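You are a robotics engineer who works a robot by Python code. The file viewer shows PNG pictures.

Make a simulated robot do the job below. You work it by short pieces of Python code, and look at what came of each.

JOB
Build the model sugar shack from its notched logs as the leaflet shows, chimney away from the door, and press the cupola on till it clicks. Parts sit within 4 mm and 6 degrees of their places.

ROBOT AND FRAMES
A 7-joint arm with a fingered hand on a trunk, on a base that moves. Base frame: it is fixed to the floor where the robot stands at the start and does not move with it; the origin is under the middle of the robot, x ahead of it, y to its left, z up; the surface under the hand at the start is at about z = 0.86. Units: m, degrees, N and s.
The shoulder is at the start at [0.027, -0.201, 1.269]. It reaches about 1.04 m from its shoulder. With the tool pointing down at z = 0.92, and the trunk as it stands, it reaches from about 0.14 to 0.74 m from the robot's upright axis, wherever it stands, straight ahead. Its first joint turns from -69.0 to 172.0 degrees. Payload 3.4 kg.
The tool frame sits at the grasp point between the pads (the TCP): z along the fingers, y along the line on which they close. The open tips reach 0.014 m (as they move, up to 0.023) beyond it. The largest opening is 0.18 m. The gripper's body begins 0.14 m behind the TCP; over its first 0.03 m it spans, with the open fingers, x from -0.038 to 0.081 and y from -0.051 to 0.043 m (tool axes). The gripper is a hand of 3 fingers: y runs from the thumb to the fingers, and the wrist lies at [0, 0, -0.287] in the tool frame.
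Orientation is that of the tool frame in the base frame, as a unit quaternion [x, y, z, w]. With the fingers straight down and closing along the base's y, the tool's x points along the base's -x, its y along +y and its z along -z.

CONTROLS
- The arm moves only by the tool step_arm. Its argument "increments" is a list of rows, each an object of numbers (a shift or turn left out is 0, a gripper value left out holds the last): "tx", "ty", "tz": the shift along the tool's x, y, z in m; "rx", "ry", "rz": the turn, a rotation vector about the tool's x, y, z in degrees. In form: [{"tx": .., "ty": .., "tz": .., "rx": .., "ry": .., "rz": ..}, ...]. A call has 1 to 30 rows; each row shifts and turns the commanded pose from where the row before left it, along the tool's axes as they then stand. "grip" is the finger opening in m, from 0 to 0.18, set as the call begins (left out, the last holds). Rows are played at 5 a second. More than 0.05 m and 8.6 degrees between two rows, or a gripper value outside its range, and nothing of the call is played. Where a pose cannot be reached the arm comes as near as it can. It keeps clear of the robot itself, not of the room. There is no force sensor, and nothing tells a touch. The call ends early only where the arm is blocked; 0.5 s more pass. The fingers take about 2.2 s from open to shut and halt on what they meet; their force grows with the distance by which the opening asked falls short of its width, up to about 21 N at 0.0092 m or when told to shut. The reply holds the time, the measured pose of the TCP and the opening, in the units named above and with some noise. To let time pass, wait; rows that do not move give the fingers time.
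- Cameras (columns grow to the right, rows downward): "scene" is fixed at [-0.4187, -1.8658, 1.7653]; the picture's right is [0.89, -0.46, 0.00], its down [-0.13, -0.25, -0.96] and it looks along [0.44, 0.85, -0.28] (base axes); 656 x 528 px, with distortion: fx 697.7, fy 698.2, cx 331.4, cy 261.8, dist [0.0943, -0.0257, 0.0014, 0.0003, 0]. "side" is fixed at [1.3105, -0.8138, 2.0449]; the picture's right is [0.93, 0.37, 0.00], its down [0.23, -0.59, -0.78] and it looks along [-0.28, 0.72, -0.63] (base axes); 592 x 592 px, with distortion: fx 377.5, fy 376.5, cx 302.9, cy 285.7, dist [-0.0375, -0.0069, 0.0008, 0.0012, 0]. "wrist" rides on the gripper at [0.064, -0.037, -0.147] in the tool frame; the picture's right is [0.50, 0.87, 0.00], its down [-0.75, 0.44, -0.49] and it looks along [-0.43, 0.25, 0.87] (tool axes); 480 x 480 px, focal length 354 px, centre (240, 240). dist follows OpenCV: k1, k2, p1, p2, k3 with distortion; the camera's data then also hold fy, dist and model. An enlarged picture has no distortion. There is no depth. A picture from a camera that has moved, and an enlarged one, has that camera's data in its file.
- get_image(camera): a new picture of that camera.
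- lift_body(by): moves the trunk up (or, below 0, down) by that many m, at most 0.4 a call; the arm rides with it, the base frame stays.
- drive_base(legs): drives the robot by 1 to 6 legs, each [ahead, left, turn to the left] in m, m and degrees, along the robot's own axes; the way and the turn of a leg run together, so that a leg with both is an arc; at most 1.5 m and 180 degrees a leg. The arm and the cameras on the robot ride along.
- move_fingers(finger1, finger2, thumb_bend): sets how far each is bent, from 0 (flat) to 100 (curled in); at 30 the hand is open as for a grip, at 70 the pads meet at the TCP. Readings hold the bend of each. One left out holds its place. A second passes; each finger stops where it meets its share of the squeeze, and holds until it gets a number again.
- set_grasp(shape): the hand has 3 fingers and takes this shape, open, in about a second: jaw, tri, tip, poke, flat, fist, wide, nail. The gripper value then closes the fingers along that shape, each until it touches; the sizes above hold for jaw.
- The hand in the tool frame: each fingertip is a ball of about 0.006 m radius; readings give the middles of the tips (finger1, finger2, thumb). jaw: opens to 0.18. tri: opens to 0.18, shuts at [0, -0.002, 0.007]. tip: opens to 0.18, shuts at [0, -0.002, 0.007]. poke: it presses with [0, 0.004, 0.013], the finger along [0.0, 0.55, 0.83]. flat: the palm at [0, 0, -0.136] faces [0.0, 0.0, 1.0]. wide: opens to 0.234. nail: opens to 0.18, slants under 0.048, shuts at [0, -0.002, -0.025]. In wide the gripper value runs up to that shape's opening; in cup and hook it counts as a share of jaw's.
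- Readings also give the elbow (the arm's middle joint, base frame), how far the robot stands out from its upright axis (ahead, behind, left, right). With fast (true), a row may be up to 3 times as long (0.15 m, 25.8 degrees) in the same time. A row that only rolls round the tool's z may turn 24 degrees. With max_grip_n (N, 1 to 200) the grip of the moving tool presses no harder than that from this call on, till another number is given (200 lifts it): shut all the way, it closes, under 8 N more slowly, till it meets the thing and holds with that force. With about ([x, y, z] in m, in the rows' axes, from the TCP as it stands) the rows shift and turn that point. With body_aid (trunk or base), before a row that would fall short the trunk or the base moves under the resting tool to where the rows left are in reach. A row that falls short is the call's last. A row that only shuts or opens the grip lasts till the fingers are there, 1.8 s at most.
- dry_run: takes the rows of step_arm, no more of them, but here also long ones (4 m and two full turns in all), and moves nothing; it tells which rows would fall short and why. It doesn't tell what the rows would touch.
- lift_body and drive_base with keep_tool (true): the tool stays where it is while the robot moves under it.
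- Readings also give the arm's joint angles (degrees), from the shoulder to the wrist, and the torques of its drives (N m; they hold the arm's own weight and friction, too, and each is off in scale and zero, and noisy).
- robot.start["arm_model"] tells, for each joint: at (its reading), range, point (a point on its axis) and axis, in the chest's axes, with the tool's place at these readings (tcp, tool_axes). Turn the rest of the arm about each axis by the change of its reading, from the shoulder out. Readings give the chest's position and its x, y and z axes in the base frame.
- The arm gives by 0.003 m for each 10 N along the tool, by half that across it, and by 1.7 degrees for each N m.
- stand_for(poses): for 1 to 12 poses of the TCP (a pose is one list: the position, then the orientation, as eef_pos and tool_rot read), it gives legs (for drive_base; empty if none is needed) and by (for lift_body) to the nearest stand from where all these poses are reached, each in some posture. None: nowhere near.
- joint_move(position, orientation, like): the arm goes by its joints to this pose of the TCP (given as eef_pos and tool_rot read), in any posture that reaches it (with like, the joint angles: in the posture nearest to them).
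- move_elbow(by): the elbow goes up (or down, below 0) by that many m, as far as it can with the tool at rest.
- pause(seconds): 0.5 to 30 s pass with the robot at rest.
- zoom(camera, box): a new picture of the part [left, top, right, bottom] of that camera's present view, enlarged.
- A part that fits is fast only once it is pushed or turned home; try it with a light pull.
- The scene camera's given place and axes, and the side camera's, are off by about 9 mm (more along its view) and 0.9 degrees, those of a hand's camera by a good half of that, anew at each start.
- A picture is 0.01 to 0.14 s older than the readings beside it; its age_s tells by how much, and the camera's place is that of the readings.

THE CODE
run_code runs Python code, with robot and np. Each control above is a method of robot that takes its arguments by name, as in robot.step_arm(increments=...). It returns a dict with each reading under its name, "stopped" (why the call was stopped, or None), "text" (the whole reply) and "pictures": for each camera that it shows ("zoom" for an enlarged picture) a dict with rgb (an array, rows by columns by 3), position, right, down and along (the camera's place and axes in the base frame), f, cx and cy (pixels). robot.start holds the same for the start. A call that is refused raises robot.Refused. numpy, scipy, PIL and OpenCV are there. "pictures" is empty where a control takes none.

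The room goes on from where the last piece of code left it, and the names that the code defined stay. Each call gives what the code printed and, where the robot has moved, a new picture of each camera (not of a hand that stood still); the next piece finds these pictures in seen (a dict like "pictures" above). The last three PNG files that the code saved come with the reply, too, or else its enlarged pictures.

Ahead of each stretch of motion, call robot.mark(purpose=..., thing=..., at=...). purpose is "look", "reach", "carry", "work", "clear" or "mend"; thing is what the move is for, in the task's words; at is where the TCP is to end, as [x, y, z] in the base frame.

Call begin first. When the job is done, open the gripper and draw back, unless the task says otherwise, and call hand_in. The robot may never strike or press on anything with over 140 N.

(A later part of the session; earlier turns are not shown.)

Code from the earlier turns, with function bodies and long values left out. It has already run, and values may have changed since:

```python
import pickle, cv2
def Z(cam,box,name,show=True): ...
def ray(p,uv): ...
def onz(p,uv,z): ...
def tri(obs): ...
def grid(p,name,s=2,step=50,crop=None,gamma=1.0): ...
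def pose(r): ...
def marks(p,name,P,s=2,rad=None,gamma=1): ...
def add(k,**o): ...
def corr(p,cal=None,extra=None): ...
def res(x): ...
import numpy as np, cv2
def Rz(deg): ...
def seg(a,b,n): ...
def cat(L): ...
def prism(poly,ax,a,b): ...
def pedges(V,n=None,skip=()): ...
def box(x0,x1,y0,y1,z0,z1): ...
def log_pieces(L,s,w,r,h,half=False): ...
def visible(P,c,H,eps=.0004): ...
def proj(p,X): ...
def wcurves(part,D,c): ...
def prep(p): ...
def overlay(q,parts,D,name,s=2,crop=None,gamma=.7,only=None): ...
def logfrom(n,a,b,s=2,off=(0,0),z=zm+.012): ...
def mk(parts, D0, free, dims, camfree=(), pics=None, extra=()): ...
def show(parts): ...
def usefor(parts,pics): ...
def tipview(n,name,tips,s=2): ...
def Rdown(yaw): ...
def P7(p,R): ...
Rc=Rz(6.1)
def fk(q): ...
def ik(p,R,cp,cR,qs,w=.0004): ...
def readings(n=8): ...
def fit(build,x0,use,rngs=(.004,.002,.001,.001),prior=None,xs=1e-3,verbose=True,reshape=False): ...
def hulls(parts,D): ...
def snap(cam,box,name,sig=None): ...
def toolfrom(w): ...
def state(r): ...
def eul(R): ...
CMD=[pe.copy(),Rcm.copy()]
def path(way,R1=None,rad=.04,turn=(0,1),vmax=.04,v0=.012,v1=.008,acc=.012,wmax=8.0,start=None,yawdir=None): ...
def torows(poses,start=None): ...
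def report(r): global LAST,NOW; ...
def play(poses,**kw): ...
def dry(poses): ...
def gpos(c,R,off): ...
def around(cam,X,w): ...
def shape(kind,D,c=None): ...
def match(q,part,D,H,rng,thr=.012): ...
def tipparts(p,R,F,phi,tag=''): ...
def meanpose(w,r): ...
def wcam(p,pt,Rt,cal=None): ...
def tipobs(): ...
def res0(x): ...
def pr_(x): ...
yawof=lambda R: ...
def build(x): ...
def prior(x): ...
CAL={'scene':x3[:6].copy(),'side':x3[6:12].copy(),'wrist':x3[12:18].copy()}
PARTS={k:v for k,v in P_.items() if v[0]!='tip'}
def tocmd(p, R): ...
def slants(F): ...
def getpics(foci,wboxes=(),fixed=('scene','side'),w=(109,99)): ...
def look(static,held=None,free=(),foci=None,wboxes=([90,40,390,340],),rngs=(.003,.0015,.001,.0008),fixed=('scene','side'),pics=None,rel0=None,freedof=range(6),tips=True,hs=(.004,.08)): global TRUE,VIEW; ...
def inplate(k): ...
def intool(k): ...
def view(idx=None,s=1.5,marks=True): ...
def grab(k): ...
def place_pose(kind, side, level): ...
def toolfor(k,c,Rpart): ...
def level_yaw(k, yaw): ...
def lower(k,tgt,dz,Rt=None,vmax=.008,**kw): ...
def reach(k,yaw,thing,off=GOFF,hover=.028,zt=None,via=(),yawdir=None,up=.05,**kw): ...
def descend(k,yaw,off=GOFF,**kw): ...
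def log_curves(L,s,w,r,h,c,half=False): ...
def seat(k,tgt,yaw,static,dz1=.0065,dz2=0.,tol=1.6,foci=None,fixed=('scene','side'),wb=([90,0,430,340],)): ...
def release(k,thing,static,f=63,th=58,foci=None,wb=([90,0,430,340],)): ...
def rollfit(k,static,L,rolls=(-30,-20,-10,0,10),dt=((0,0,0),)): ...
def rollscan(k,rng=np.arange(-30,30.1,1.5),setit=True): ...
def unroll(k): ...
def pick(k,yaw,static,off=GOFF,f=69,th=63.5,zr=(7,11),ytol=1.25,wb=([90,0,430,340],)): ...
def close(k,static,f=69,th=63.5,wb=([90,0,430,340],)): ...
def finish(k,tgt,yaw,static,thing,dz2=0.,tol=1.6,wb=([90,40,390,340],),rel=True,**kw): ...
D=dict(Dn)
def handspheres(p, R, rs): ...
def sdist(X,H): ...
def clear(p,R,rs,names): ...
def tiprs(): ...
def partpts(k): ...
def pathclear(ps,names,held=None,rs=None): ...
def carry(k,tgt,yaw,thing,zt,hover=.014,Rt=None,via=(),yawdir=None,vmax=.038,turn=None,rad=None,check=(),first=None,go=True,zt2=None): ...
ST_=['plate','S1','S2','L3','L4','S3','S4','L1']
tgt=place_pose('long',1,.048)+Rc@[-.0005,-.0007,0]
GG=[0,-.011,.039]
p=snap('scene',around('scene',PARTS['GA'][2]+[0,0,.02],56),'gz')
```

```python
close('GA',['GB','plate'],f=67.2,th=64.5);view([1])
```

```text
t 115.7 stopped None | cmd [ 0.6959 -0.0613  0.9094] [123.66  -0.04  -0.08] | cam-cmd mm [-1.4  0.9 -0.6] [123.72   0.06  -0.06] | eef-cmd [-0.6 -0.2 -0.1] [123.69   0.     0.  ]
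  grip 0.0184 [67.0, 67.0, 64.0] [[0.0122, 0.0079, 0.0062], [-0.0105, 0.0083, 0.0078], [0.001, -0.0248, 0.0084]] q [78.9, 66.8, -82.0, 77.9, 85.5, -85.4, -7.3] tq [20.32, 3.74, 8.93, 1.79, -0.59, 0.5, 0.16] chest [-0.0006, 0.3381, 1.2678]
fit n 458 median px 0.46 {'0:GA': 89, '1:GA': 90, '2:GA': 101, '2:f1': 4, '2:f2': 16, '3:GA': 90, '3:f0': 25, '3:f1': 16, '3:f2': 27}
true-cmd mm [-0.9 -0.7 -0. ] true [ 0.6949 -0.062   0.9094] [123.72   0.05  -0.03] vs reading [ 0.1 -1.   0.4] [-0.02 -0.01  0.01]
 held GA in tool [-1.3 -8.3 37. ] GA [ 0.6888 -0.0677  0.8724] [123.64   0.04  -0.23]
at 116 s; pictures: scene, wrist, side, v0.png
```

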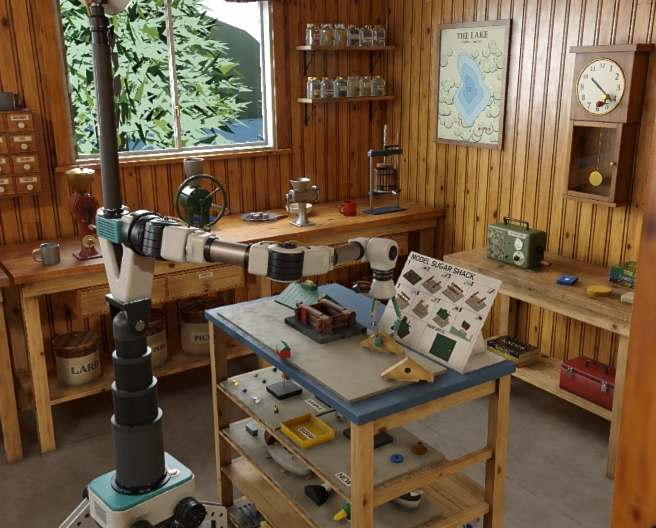

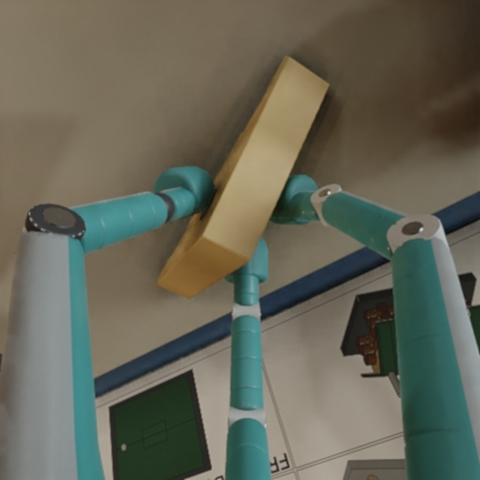

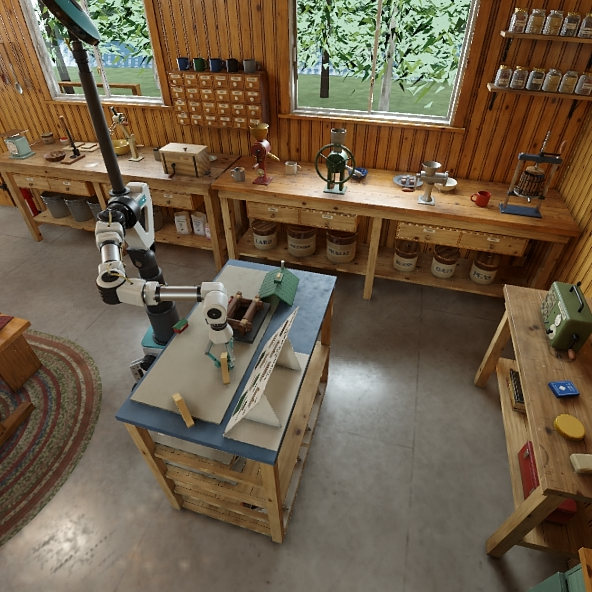

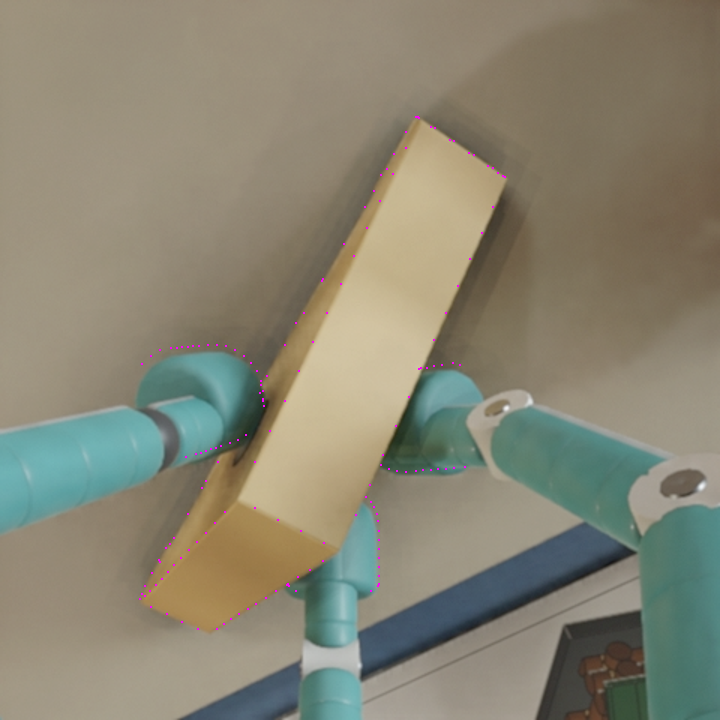

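```python
ST_=['plate','S1','S2','L3','L4','S3','S4','L1','L2']
def gable_target(side):
    a=[PARTS[k][2]+PARTS[k][1][:,0]*side*D['sy']/2*np.sign(PARTS[k][1][1,0]) for k in('L1','L2')];d=a[1]-a[0]
    return np.r_[(a[0]+a[1])[:2]/2,PARTS['plate'][2][2]+.048],np.degrees(np.arctan2(d[1],d[0]))
tgt,gy=gable_target(1);print(tgt,gy)
r=carry('GA',tgt,gy,'gable',1.025,hover=.017,check=['plate','S3','L1','L2','roof'],turn=[.03,.05])
look(ST_,held='GA',foci=[tgt+[0,0,.02]],wboxes=([90,0,430,340],),rngs=(.005,.003,.0015,.001,.0008));print(inplate('GA'));view()
```

```text
[0.6105 0.2624 0.94  ] 5.7482903185042655
clearance mm (links, cups, held): {'plate': [34.6, 28.2, 7.9], 'S3': [71.6, 64.6, 47.7], 'L1': [35.9, 27.9, 9.0], 'L2': [38.2, 27.9, 8.8], 'roof': [56.1, 78.9, 59.4]}
16 rows; dry: every row is in reach
fingertips at the last pose, as now bent (base frame): [[0.595, 0.277, 0.988], [0.618, 0.279, 0.987], [0.61, 0.246, 0.987]]
t 119.4 stopped None | cmd [0.6093 0.2713 0.994 ] [-174.23   -0.08    0.15] | cam-cmd mm [-0.7 -0.7  0.2] [-174.3    -0.12    0.2 ] | eef-cmd [-1.1  0.7 -0.3] [-174.38   -0.24    0.22]
  grip 0.0184 [67.0, 67.0, 64.0] [[0.0106, 0.0071, 0.0069], [-0.0117, 0.0074, 0.0078], [0.001, -0.0248, 0.0084]] q [87.9, 49.3, -82.2, 106.6, 89.0, -95.9, -23.1] tq [24.93, 1.5, 8.89, 2.13, -0.78, 0.38, 0.18] chest [-0.0017, 0.3412, 1.2642]
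fit n 930 median px 0.5 
true-cmd mm [-0.6  0.1 -1.1] true [0.6086 0.2714 0.993 ] [-174.35   -0.19    0.17] vs reading [ 0.2  0.1 -1. ] [ 0.04  0.01 -0.  ]
 held GA in tool [-1.5 -7.6 36.6] GA [0.6108 0.2638 0.9564] [-174.51   -0.37   -1.43]
(array([-0.9, 70.3, 64.4]), array([179.49,  -0.37,  -1.43]))
at 119 s; pictures: scene, wrist, side, v0.png, v1.png, v2.png
```

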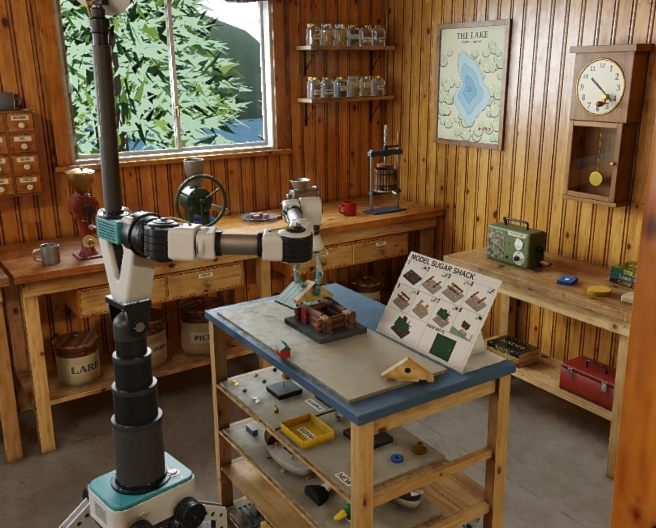

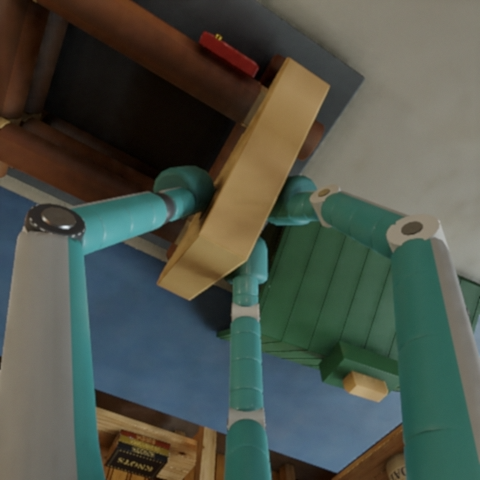

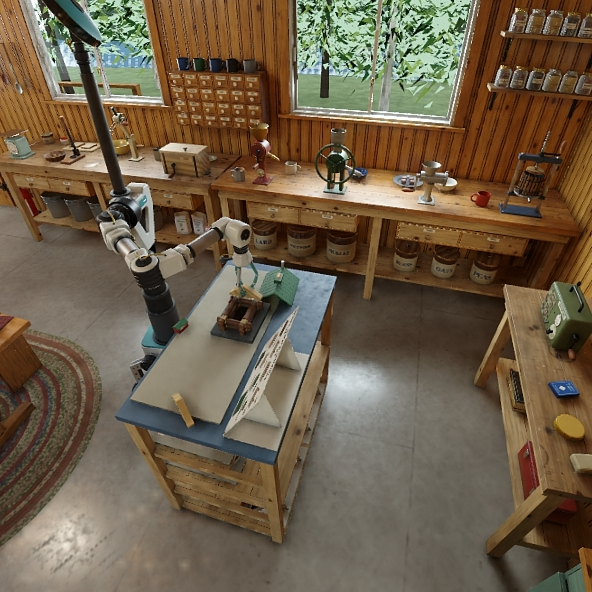

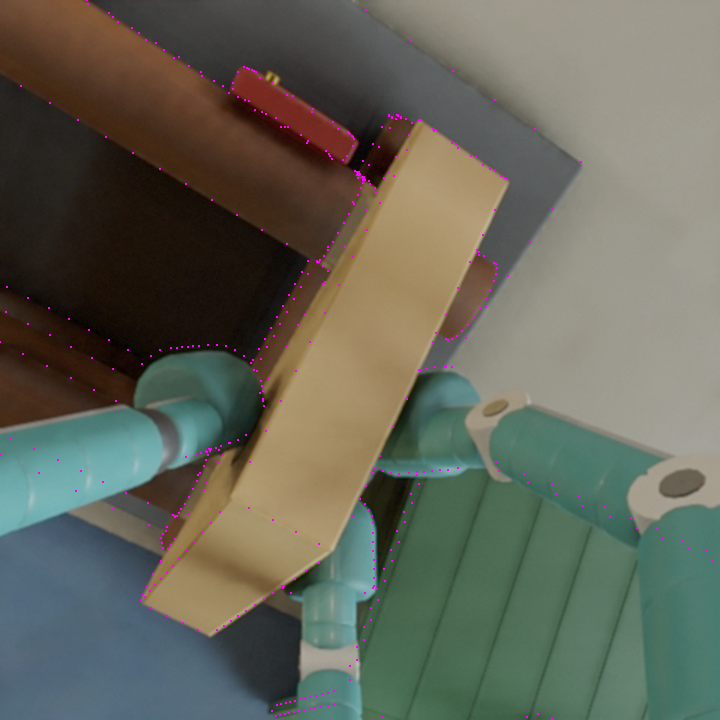

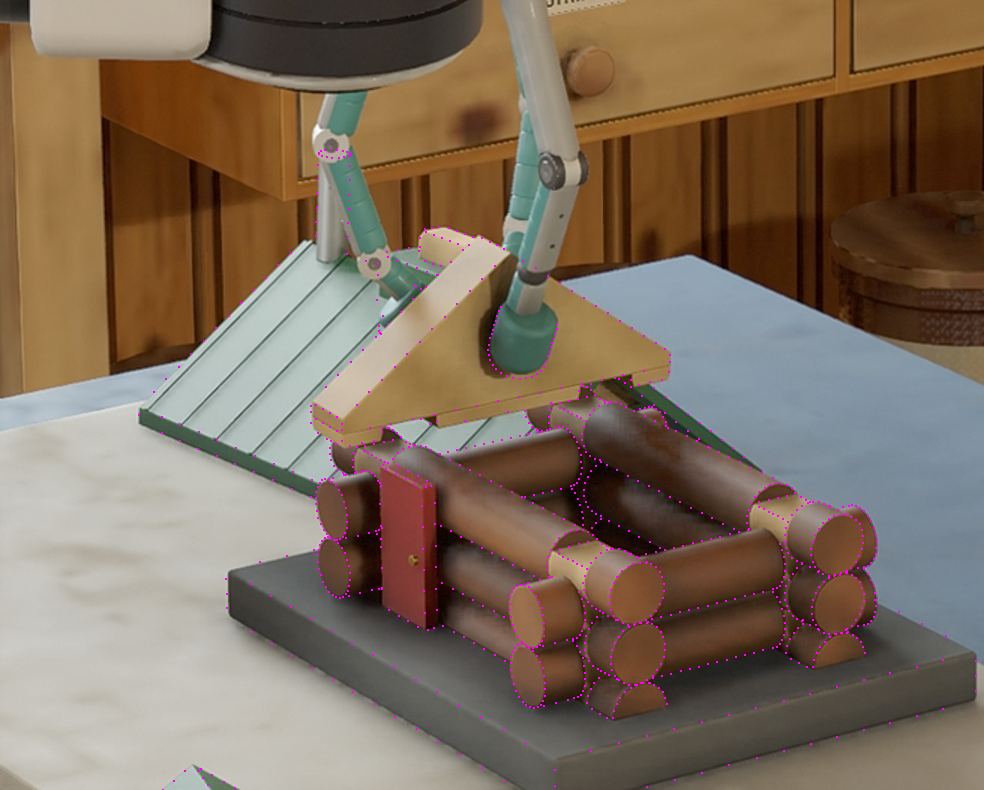

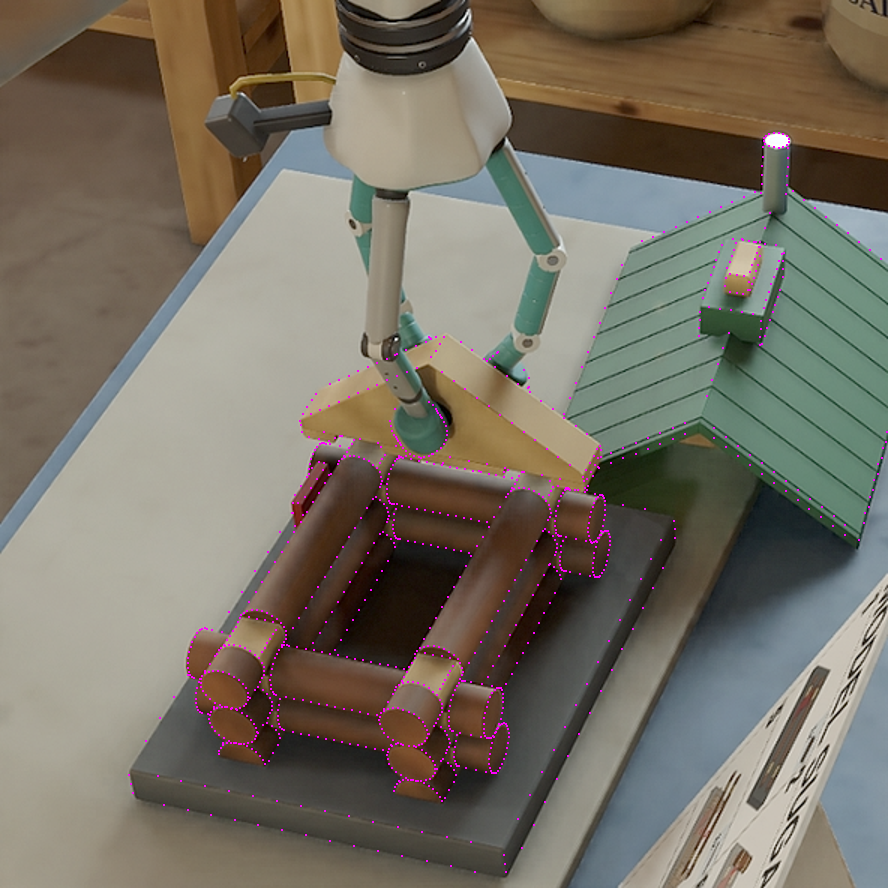

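```python
def err(k,tgt,yaw):
    e=Rc.T@(PARTS[k][2]-tgt)*1000;dy=(yawof(PARTS[k][1])-yaw+90)%180-90;print('err',e.round(2),'yaw',round(dy,2),inplate(k));return e,dy
lower('GA',tgt,.008,level_yaw('GA',gy))
look(ST_,held='GA',foci=[tgt+[0,0,.01]],wboxes=([90,0,430,340],[200,30,350,180]));e,dy=err('GA',tgt,gy);view([2])
```

```text
t 120.1 stopped None | cmd [0.6086 0.2707 0.9855] [-173.97    0.28    1.58] | cam-cmd mm [-1.8 -0.  -0. ] [-173.93    0.02    1.44] | eef-cmd [ 0.3 -1.3  1.1] [-174.04    0.04    1.49]
  grip 0.0184 [67.0, 67.0, 64.0] [[0.0106, 0.0071, 0.0069], [-0.0117, 0.0074, 0.0078], [0.001, -0.0248, 0.0084]] q [87.4, 48.8, -82.9, 106.9, 87.7, -96.1, -22.9] tq [22.8, 0.4, 9.14, 2.48, -0.68, 0.38, 0.22] chest [-0.0017, 0.3409, 1.2643]
fit n 1094 median px 0.59 
true-cmd mm [-0.6 -0.5  0. ] true [0.608  0.2702 0.9855] [-173.96    0.01    1.41] vs reading [ 0.1  0.2 -0.5] [0.06 0.02 0.02]
 held GA in tool [-1.5 -7.6 36.5] GA [0.6104 0.2619 0.9492] [-174.11   -0.11   -0.27]
err [-0.15 -0.46  9.15] yaw 0.15 (array([-1.5, 68.5, 57.1]), array([179.89,  -0.11,  -0.27]))
at 120 s; pictures: scene, wrist, side, v0.png
```

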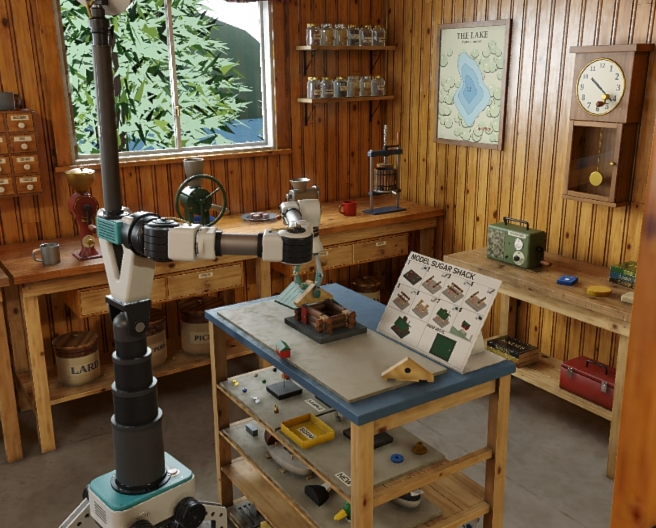

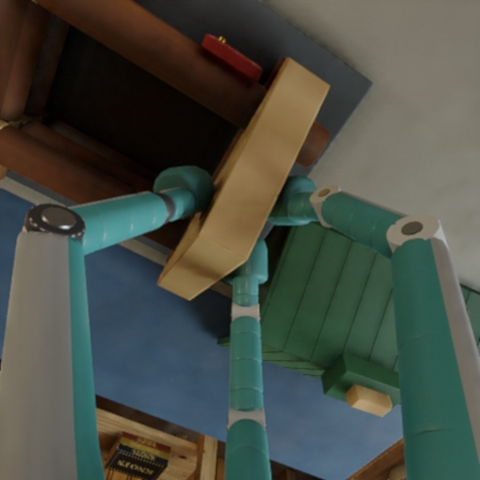

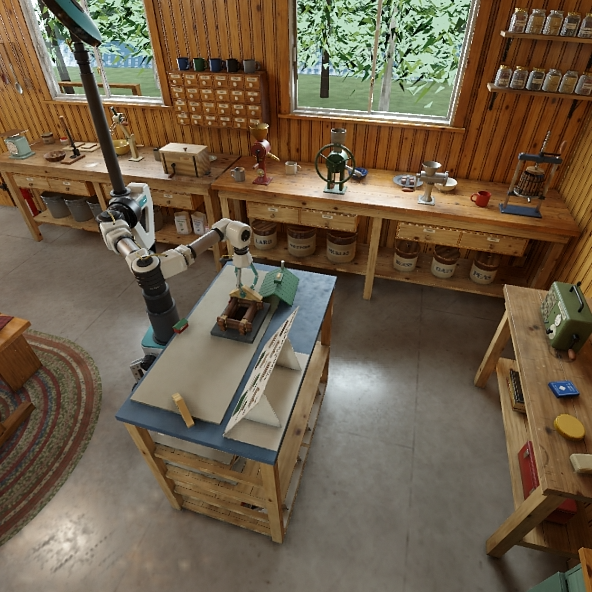

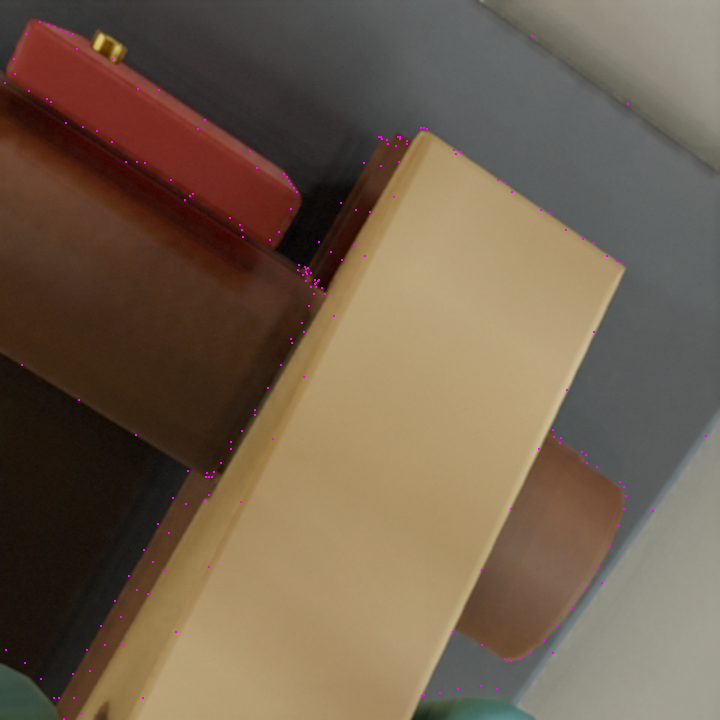

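```python
lower('GA',tgt,.0003,Rz(-dy)@PARTS['GA'][1],vmax=.004)
look(ST_,held='GA',foci=[tgt+[0,0,.01]],wboxes=([90,0,430,340],),rngs=(.005,.003,.0015,.001,.0008));e,dy=err('GA',tgt,gy)
if e[2]<2 and np.abs(e[:2]).max()<1.5:
    release('GA','gable',ST_,f=63,th=58);err('GA',tgt,gy)
view([2])
```

```text
t 120.8 stopped None | cmd [0.6087 0.2712 0.9766] [-174.11    0.28    1.58] | cam-cmd mm [-2.7 -1.8  4.9] [-173.79    0.1     1.52] | eef-cmd [-0.6  0.2  4.2] [-173.8     0.15    1.39]
  grip 0.0184 [67.0, 67.0, 64.0] [[0.0106, 0.0071, 0.0069], [-0.0117, 0.0074, 0.0078], [0.001, -0.0248, 0.0084]] q [86.9, 48.8, -83.1, 106.9, 87.1, -95.6, -22.9] tq [21.5, 1.53, 8.0, 1.65, -0.65, 0.53, 0.08] chest [-0.0022, 0.3411, 1.2644]
fit n 923 median px 0.52 
true-cmd mm [-1.  -0.5  3.2] true [0.6077 0.2707 0.9798] [-173.82    0.12    1.38] vs reading [ 0.7  0.3 -1.3] [ 0.08  0.02 -0.03]
 held GA in tool [-2.8 -7.2 36.1] GA [0.6114 0.263  0.9439] [-173.79    2.74   -1.35]
err [1.   0.5  3.86] yaw 0.47 (array([-0.3, 69.4, 51.9]), array([-179.8 ,    2.74,   -1.35]))
at 121 s; pictures: scene, wrist, side, v0.png
```

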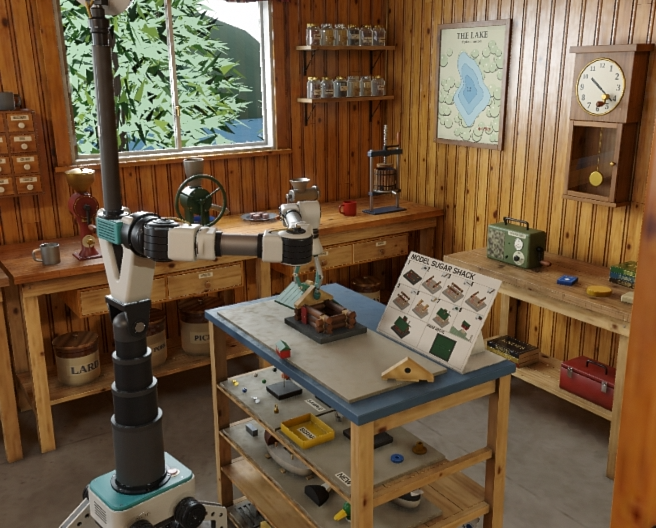

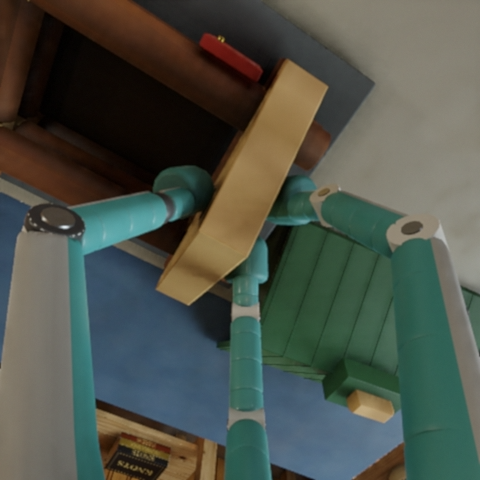

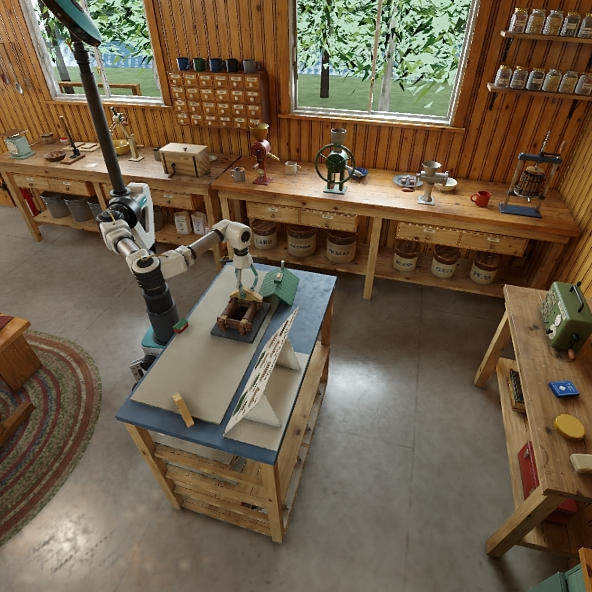

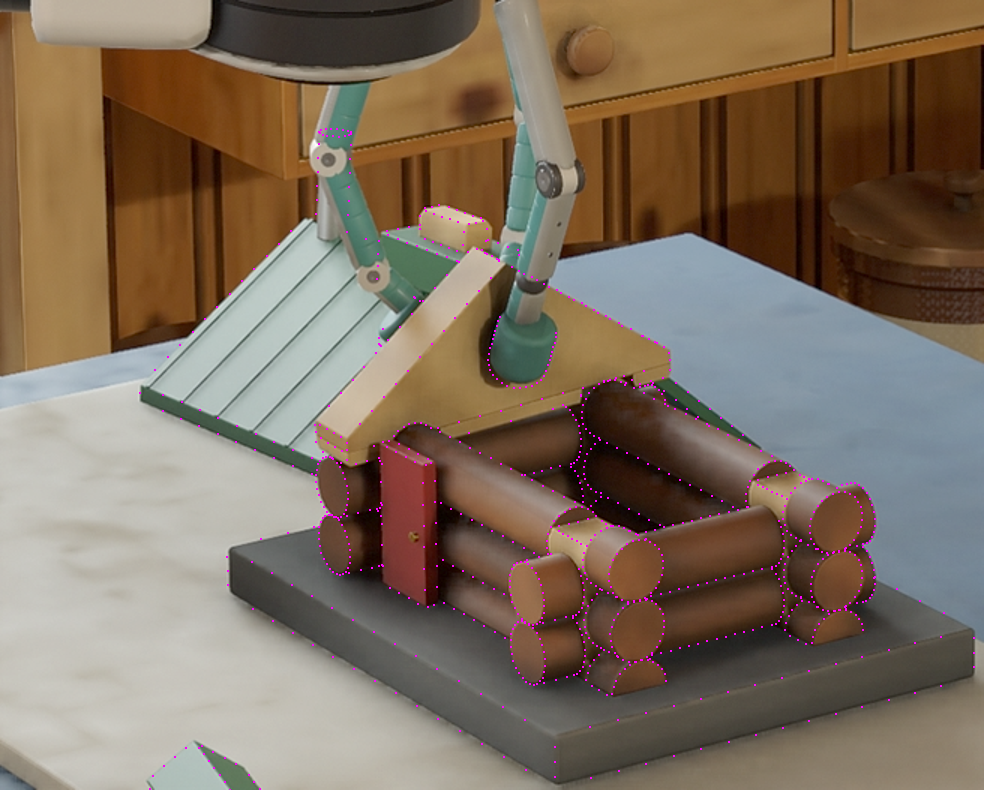

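```python
robot.mark(purpose='mend',thing='gable',at=list(map(float,CMD[0])))
p1=CMD[0]+[0,0,.0045];p2=p1+Rc@[-.0005,-.0009,0];R2_=Rz(-.45)@CMD[1]
r=play([(p1,CMD[1]),(p2,R2_)])
look(ST_,held='GA',foci=[tgt+[0,0,.01]],wboxes=([90,0,430,340],),rngs=(.005,.003,.0015,.001,.0008));e,dy=err('GA',tgt,gy)
def notchgaps(k,side):
    _,R,t=PARTS[k];o=[]
    for n in('L1','L2'):
        _,Rl,tl=PARTS[n];c=tl+Rl[:,0]*side*D['sy']/2*np.sign(Rl[1,0]);s=np.sign((c-t)@R[:,0]);g=t+R@[s*D['sx']/2,0,.006]
        o.append((Rc.T@(g-c-[0,0,.006])*1000).round(2))
    print('gable notch minus log notch (near, far):',o);return o
notchgaps('GA',1);view([2])
```

```text
t 121.6 stopped None | cmd [0.6083 0.2702 0.9811] [-174.56    0.28    1.58] | cam-cmd mm [-2.2 -0.   1.6] [-174.26    0.13    1.38] | eef-cmd [-1.4 -1.3  0.8] [-174.38    0.05    1.38]
  grip 0.0184 [67.0, 67.0, 63.0] [[0.0106, 0.0071, 0.0069], [-0.0117, 0.0074, 0.0078], [0.001, -0.0248, 0.0084]] q [86.9, 49.0, -82.9, 107.1, 87.3, -95.7, -22.4] tq [22.95, 1.48, 9.88, 2.53, -0.6, 0.43, 0.26] chest [-0.002, 0.3411, 1.2643]
fit n 927 median px 0.54 
true-cmd mm [-1.6 -0.4 -0.2] true [0.6067 0.2698 0.9809] [-174.35    0.1     1.32] vs reading [ 0.2  0.3 -1.4] [ 0.06 -0.   -0.03]
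 held GA in tool [-2.2 -7.3 36.5] GA [0.6097 0.2619 0.9446] [-174.34    1.15   -1.15]
err [-0.83 -0.4   4.55] yaw -0.09 (array([-2.2, 68.5, 52.5]), array([179.65,   1.15,  -1.15]))
gable notch minus log notch (near, far): [array([-0.83, -0.45,  3.64]), array([-1.07, -0.59,  5.5 ])]
at 122 s; pictures: scene, wrist, side, v0.png
```

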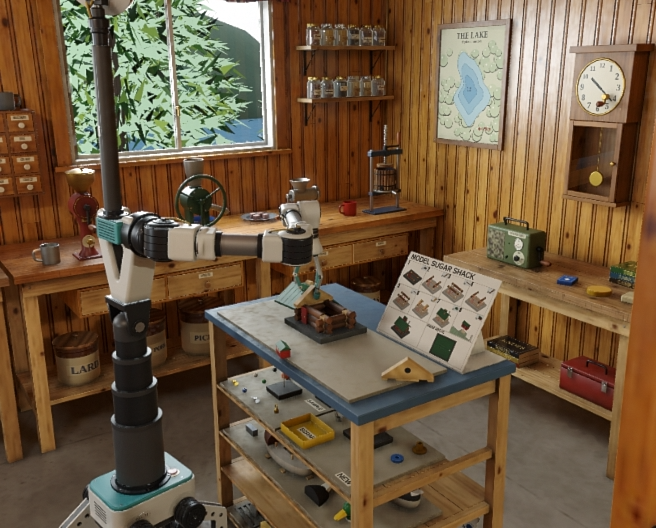

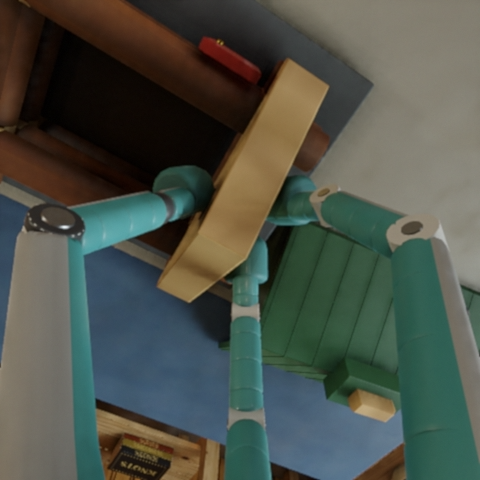

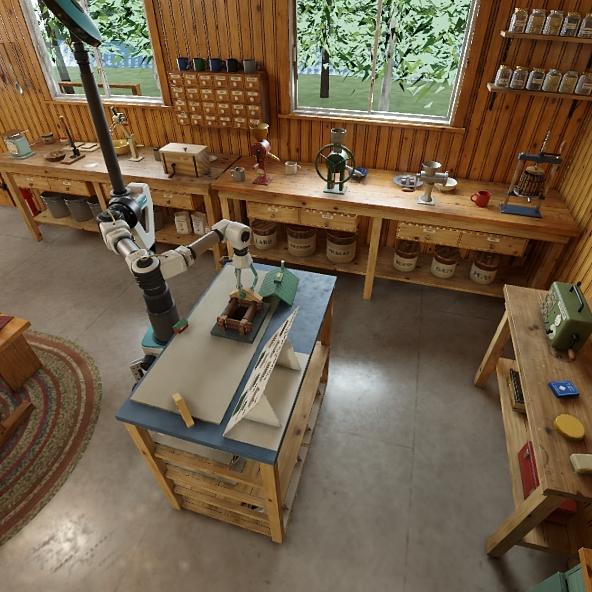

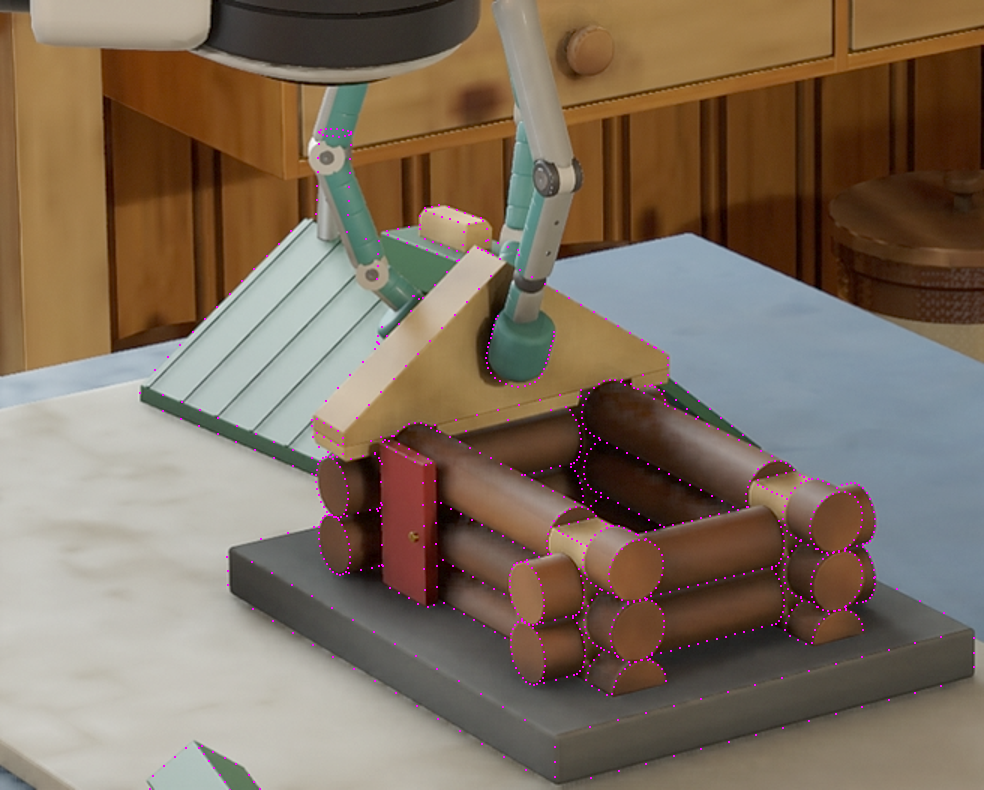

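```python
robot.mark(purpose='carry',thing='gable',at=list(map(float,CMD[0]-[0,0,.005])))
d=Rc@[.0005,.0001,-.0048];r=play([(CMD[0]+d*t,CMD[1]) for t in(.35,.7,1)])
look(ST_,held='GA',foci=[tgt+[0,0,.01]],wboxes=([90,0,430,340],),rngs=(.005,.003,.0015,.001,.0008));e,dy=err('GA',tgt,gy);g=notchgaps('GA',1)
if max(g[0][2],g[1][2])<3 and np.abs(e[:2]).max()<1.5:
    release('GA','gable',ST_,f=63,th=58);err('GA',tgt,gy);notchgaps('GA',1)
view([2])
```

```text
t 122.6 stopped None | cmd [0.6088 0.2704 0.9763] [-174.56    0.28    1.58] | cam-cmd mm [-1.9 -0.3  2.6] [-174.41    0.03    1.44] | eef-cmd [-0.8 -1.   2.7] [-174.38    0.05    1.38]
  grip 0.018 [67.0, 67.0, 64.0] [[0.0106, 0.0071, 0.0069], [-0.0117, 0.0074, 0.0078], [0.001, -0.0248, 0.0084]] q [86.6, 49.0, -83.0, 107.0, 87.0, -95.4, -22.4] tq [22.84, 1.22, 9.68, 2.11, -0.54, 0.04, 0.23] chest [-0.0018, 0.3412, 1.2643]
fit n 951 median px 0.5 
true-cmd mm [-1.3 -0.3  1.2] true [0.6075 0.2701 0.9775] [-174.38    0.02    1.36] vs reading [ 0.   0.3 -1.4] [0.05 0.03 0.01]
 held GA in tool [-1.6 -7.4 36.6] GA [0.61   0.262  0.9411] [-174.5    -0.07   -0.94]
err [-0.58 -0.28  1.07] yaw -0.25 (array([-1.9, 68.6, 49.1]), array([179.49,  -0.07,  -0.94]))
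gable notch minus log notch (near, far): [array([-0.46, -0.18,  1.12]), array([-0.68, -0.57,  1.06])]
t 123.8 stopped None | cmd [0.6088 0.2704 0.9763] [-174.56    0.28    1.58] | cam-cmd mm [-1.  -0.5  1.3] [-174.38    0.1     1.44] | eef-cmd [-1.5 -0.8  1.3] [-174.38    0.05    1.38]
  grip 0.0362 [63.0, 63.0, 56.0] [[0.0189, 0.0115, 0.0061], [-0.0185, 0.0111, 0.0066], [0.0005, -0.0363, 0.0072]] q [86.5, 49.0, -83.1, 107.0, 86.9, -95.4, -22.4] tq [23.78, 1.0, 9.04, 2.66, -0.7, 0.33, 0.24] chest [-0.0018, 0.3411, 1.2643]
fit n 975 median px 0.52 
true-cmd mm [-1.5 -0.2  0.4] true [0.6073 0.2702 0.9767] [-174.39    0.06    1.37] vs reading [-0.2  0.4 -0.9] [ 0.03  0.02 -0.01]
 GA [0.6099 0.2615 0.9407] [-174.22   -0.09    0.78]
placed (array([-2.1, 68.1, 48.6]), array([179.77,  -0.09,   0.78]))
err [-0.73 -0.81  0.63] yaw 0.03 (array([-2.1, 68.1, 48.6]), array([179.77,  -0.09,   0.78]))
gable notch minus log notch (near, far): [array([-0.6 , -0.75,  0.69]), array([-0.83, -0.7 ,  0.61])]
at 124 s; pictures: scene, wrist, side, v0.png
```

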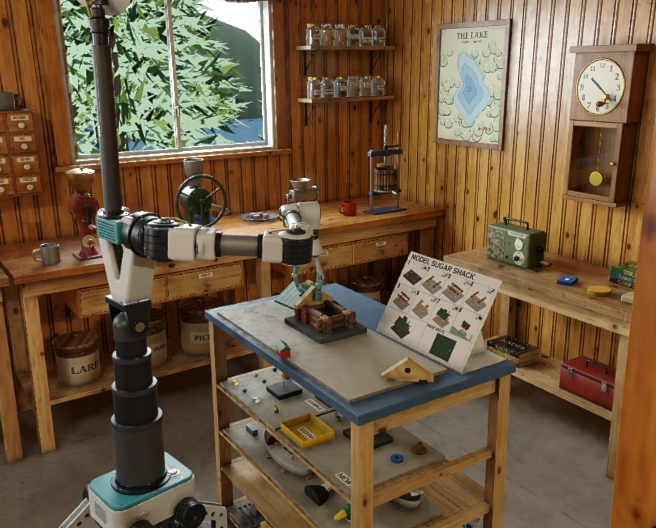

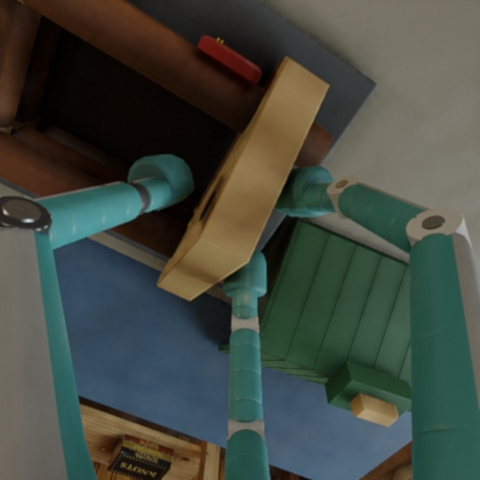

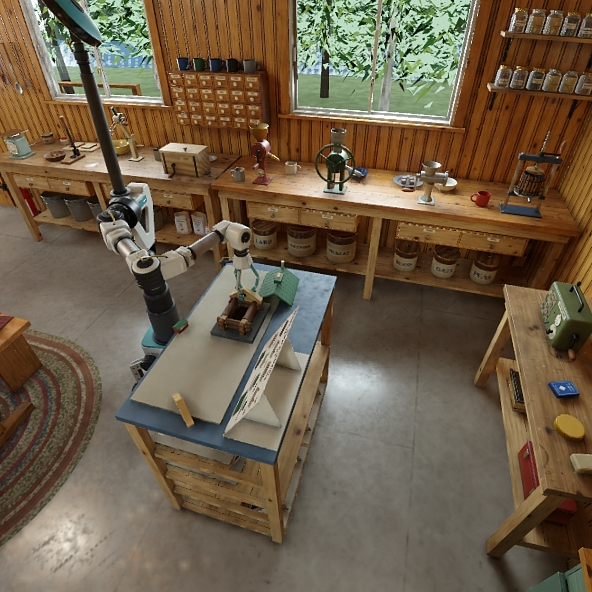

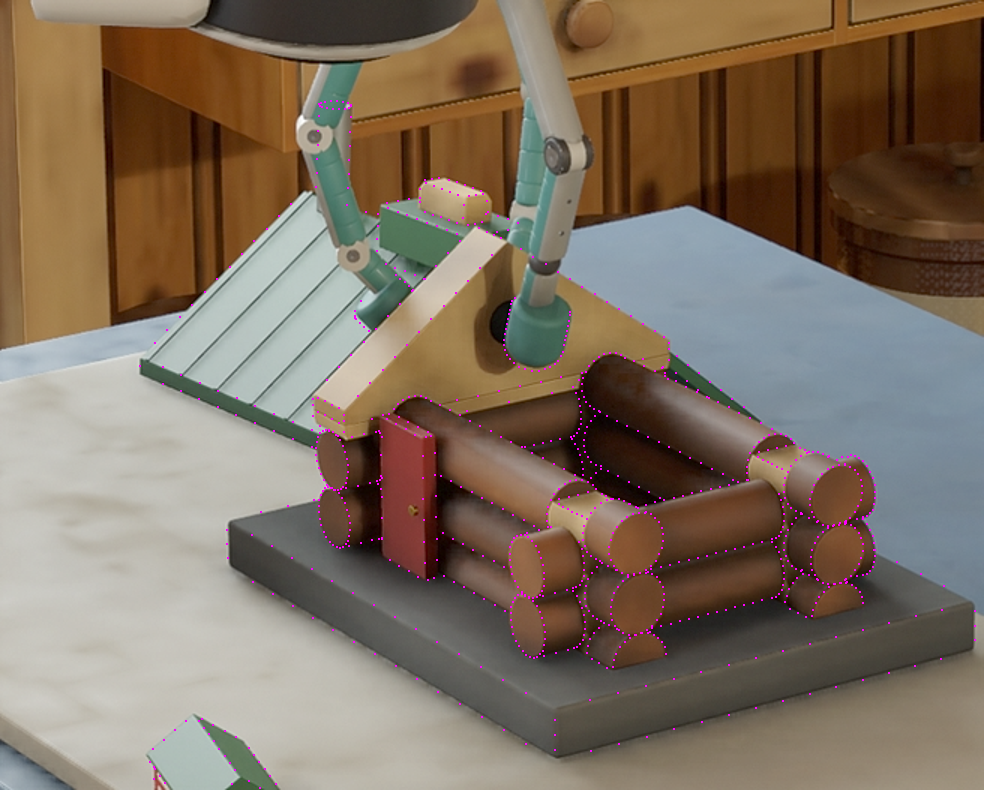

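```python
GG=[0,-.0095,.038]
Rg=Rdown(147);pg=gpos(PARTS['GB'][2],Rg,GG);pc_,Rc_=tocmd(pg+[0,0,.048],Rg)
ps=path([CMD[0]+Rc@[0,.002,.008],np.r_[(CMD[0]+Rc@[0,.002,0])[:2],1.05],np.r_[pc_[:2],1.0],pc_],Rc_,rad=[.004,.025,.035],turn=[.07,.02],v0=.006,v1=.007)
pathclear(ps,['GA','L1','L2','S3','GB']);t=dry(ps);assert 'every row' in t
robot.mark(purpose='reach',thing='gable',at=list(map(float,pg)))
r=play(ps)
look([],free=['GB'],foci=[PARTS['GB'][2]+[0,0,.03]],wboxes=([90,0,430,340],));print(intool('GB'));view([1])
```

```text
clearance mm (links, cups, held): {'GA': [1.9, -0.1], 'L1': [23.2, 15.0], 'L2': [26.6, 17.1], 'S3': [81.6, 74.7], 'GB': [8.9, 9.9]}
19 rows; dry: every row is in reach
fingertips at the last pose, as now bent (base frame): [[0.639, -0.259, 0.952], [0.671, -0.28, 0.952], [0.629, -0.309, 0.952]]
t 128.1 stopped None | cmd [ 0.65   -0.2777  0.9578] [146.82   0.22   0.21] | cam-cmd mm [-1.6  0.6 -0.2] [147.1   -0.01   0.29] | eef-cmd [-0.2 -2.  -0.9] [146.9    0.1    0.33]
  grip 0.0359 [63.0, 63.0, 57.0] [[0.0189, 0.0115, 0.0061], [-0.0185, 0.0111, 0.0066], [0.0002, -0.0357, 0.0083]] q [84.1, 73.7, -82.0, 55.6, 87.1, -89.6, -59.9] tq [17.4, 3.82, 7.06, 2.35, -0.57, 0.46, 0.21] chest [-0.0004, 0.3361, 1.2674]
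fit n 626 median px 0.42 
true-cmd mm [-0.4 -2.5 -0.4] true [ 0.6496 -0.2802  0.9574] [147.03   0.06   0.31] vs reading [ 0.5 -1.8  0.1] [-0.01 -0.01  0.03]
 GB [ 0.6431 -0.2862  0.8724] [147.03   0.01   0.85]
[ 2.3 -8.  85. ]
at 128 s; pictures: scene, wrist, side, v0.png
```

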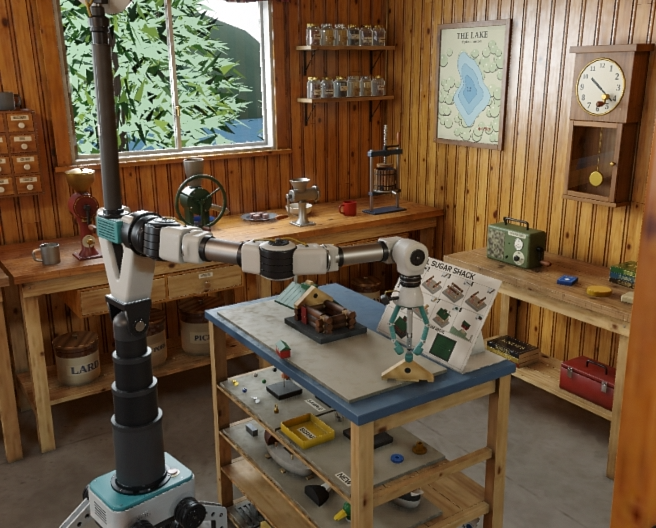

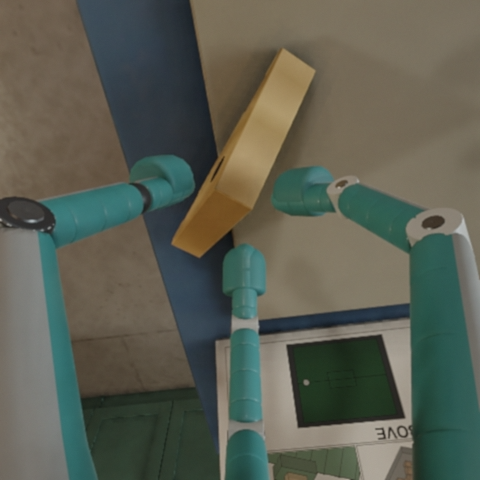

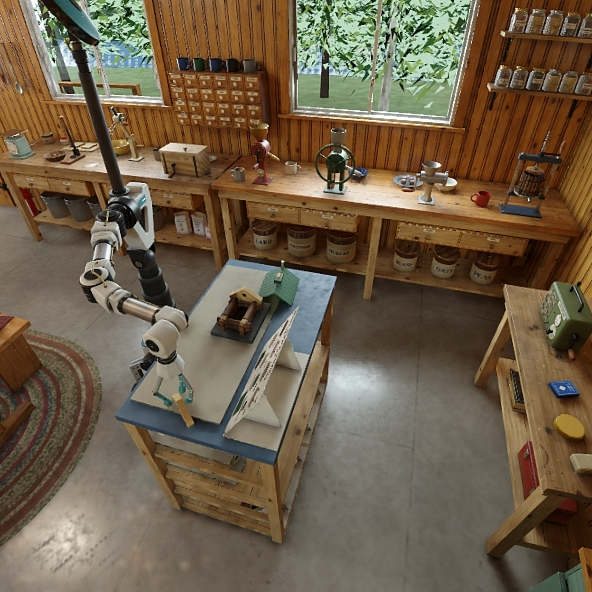

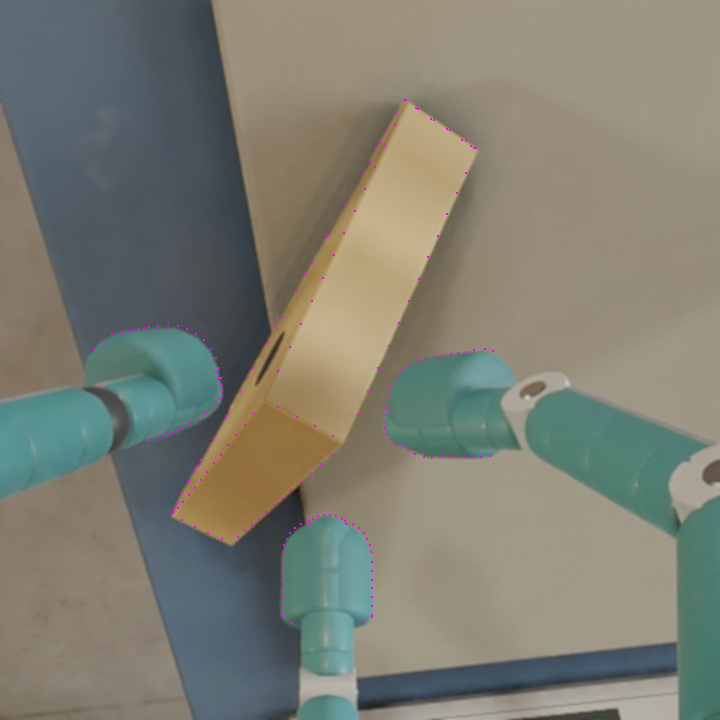

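```python
PARTS['GB']=('gable',Rz(yawof(PARTS['GB'][1])),PARTS['GB'][2])
descend('GB',147.03,[0,-.0103,.038])
look(['GB'],foci=[PARTS['GB'][2]+[0,0,.03]],wboxes=([90,0,430,340],));o=intool('GB');print(o)
if -12<o[1]<-7.5 and 34<o[2]<42:
    f=min(69.6,67.2+(-8.3-o[1])/1.1+.3);th=64.5-(-8.3-o[1])/2.2;print(f,th)
    close('GB',[],f=float(f),th=float(th))
view([1])
```

```text
t 129.4 stopped None | cmd [ 0.6492 -0.275   0.9109] [146.82   0.16  -0.11] | cam-cmd mm [-1.7 -0.7 -0.4] [147.14  -0.12  -0.22] | eef-cmd [-1.  -0.6  0.4] [147.01  -0.03  -0.11]
  grip 0.0359 [63.0, 63.0, 57.0] [[0.0189, 0.0115, 0.0061], [-0.0185, 0.0111, 0.0066], [0.0002, -0.0357, 0.0083]] q [78.5, 73.5, -82.0, 55.4, 89.3, -84.1, -59.9] tq [16.4, 5.34, 6.81, 1.63, -0.44, 0.49, 0.21] chest [-0.0003, 0.336, 1.2674]
fit n 361 median px 0.68 {'0:GB': 96, '1:GB': 96, '2:f0': 14, '2:f1': 11, '2:f2': 33, '3:f0': 37, '3:f1': 38, '3:f2': 36}
true-cmd mm [-1.5 -2.4 -0.1] true [ 0.6476 -0.2774  0.9107] [147.12  -0.06  -0.19] vs reading [-0.2 -1.7 -0.2] [ 0.02 -0.03  0.04]
[ -1.  -10.   38.3]
69.04545454545455 63.72727272727273
t 131.5 stopped None | cmd [ 0.6492 -0.275   0.9109] [146.82   0.16  -0.11] | cam-cmd mm [-3.3  0.3  1.4] [146.98   0.05  -0.24] | eef-cmd [-2.8 -0.3  0.3] [147.01  -0.03  -0.11]
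  grip 0.0168 [69.0, 69.0, 62.0] [[0.0076, 0.0055, 0.008], [-0.007, 0.0048, 0.0067], [-0.0003, -0.026, 0.0079]] q [78.5, 73.9, -82.0, 56.1, 89.3, -84.1, -59.5] tq [16.25, 6.12, 7.43, 1.92, -0.46, 0.3, 0.24] chest [-0.0005, 0.336, 1.2674]
fit n 492 median px 0.42 {'0:GB': 91, '1:GB': 92, '2:GB': 104, '2:f2': 34, '3:GB': 104, '3:f0': 24, '3:f1': 16, '3:f2': 27}
true-cmd mm [-2.8 -1.9  0.3] true [ 0.6463 -0.2769  0.9112] [147.01   0.02  -0.2 ] vs reading [ 0.2 -1.9 -0.6] [ 0.01 -0.02  0.02]
 held GB in tool [-1.2 -9.8 38.1] GB [ 0.6421 -0.2857  0.873 ] [146.8    0.12  -2.47]
at 132 s; pictures: scene, wrist, side, v0.png
```

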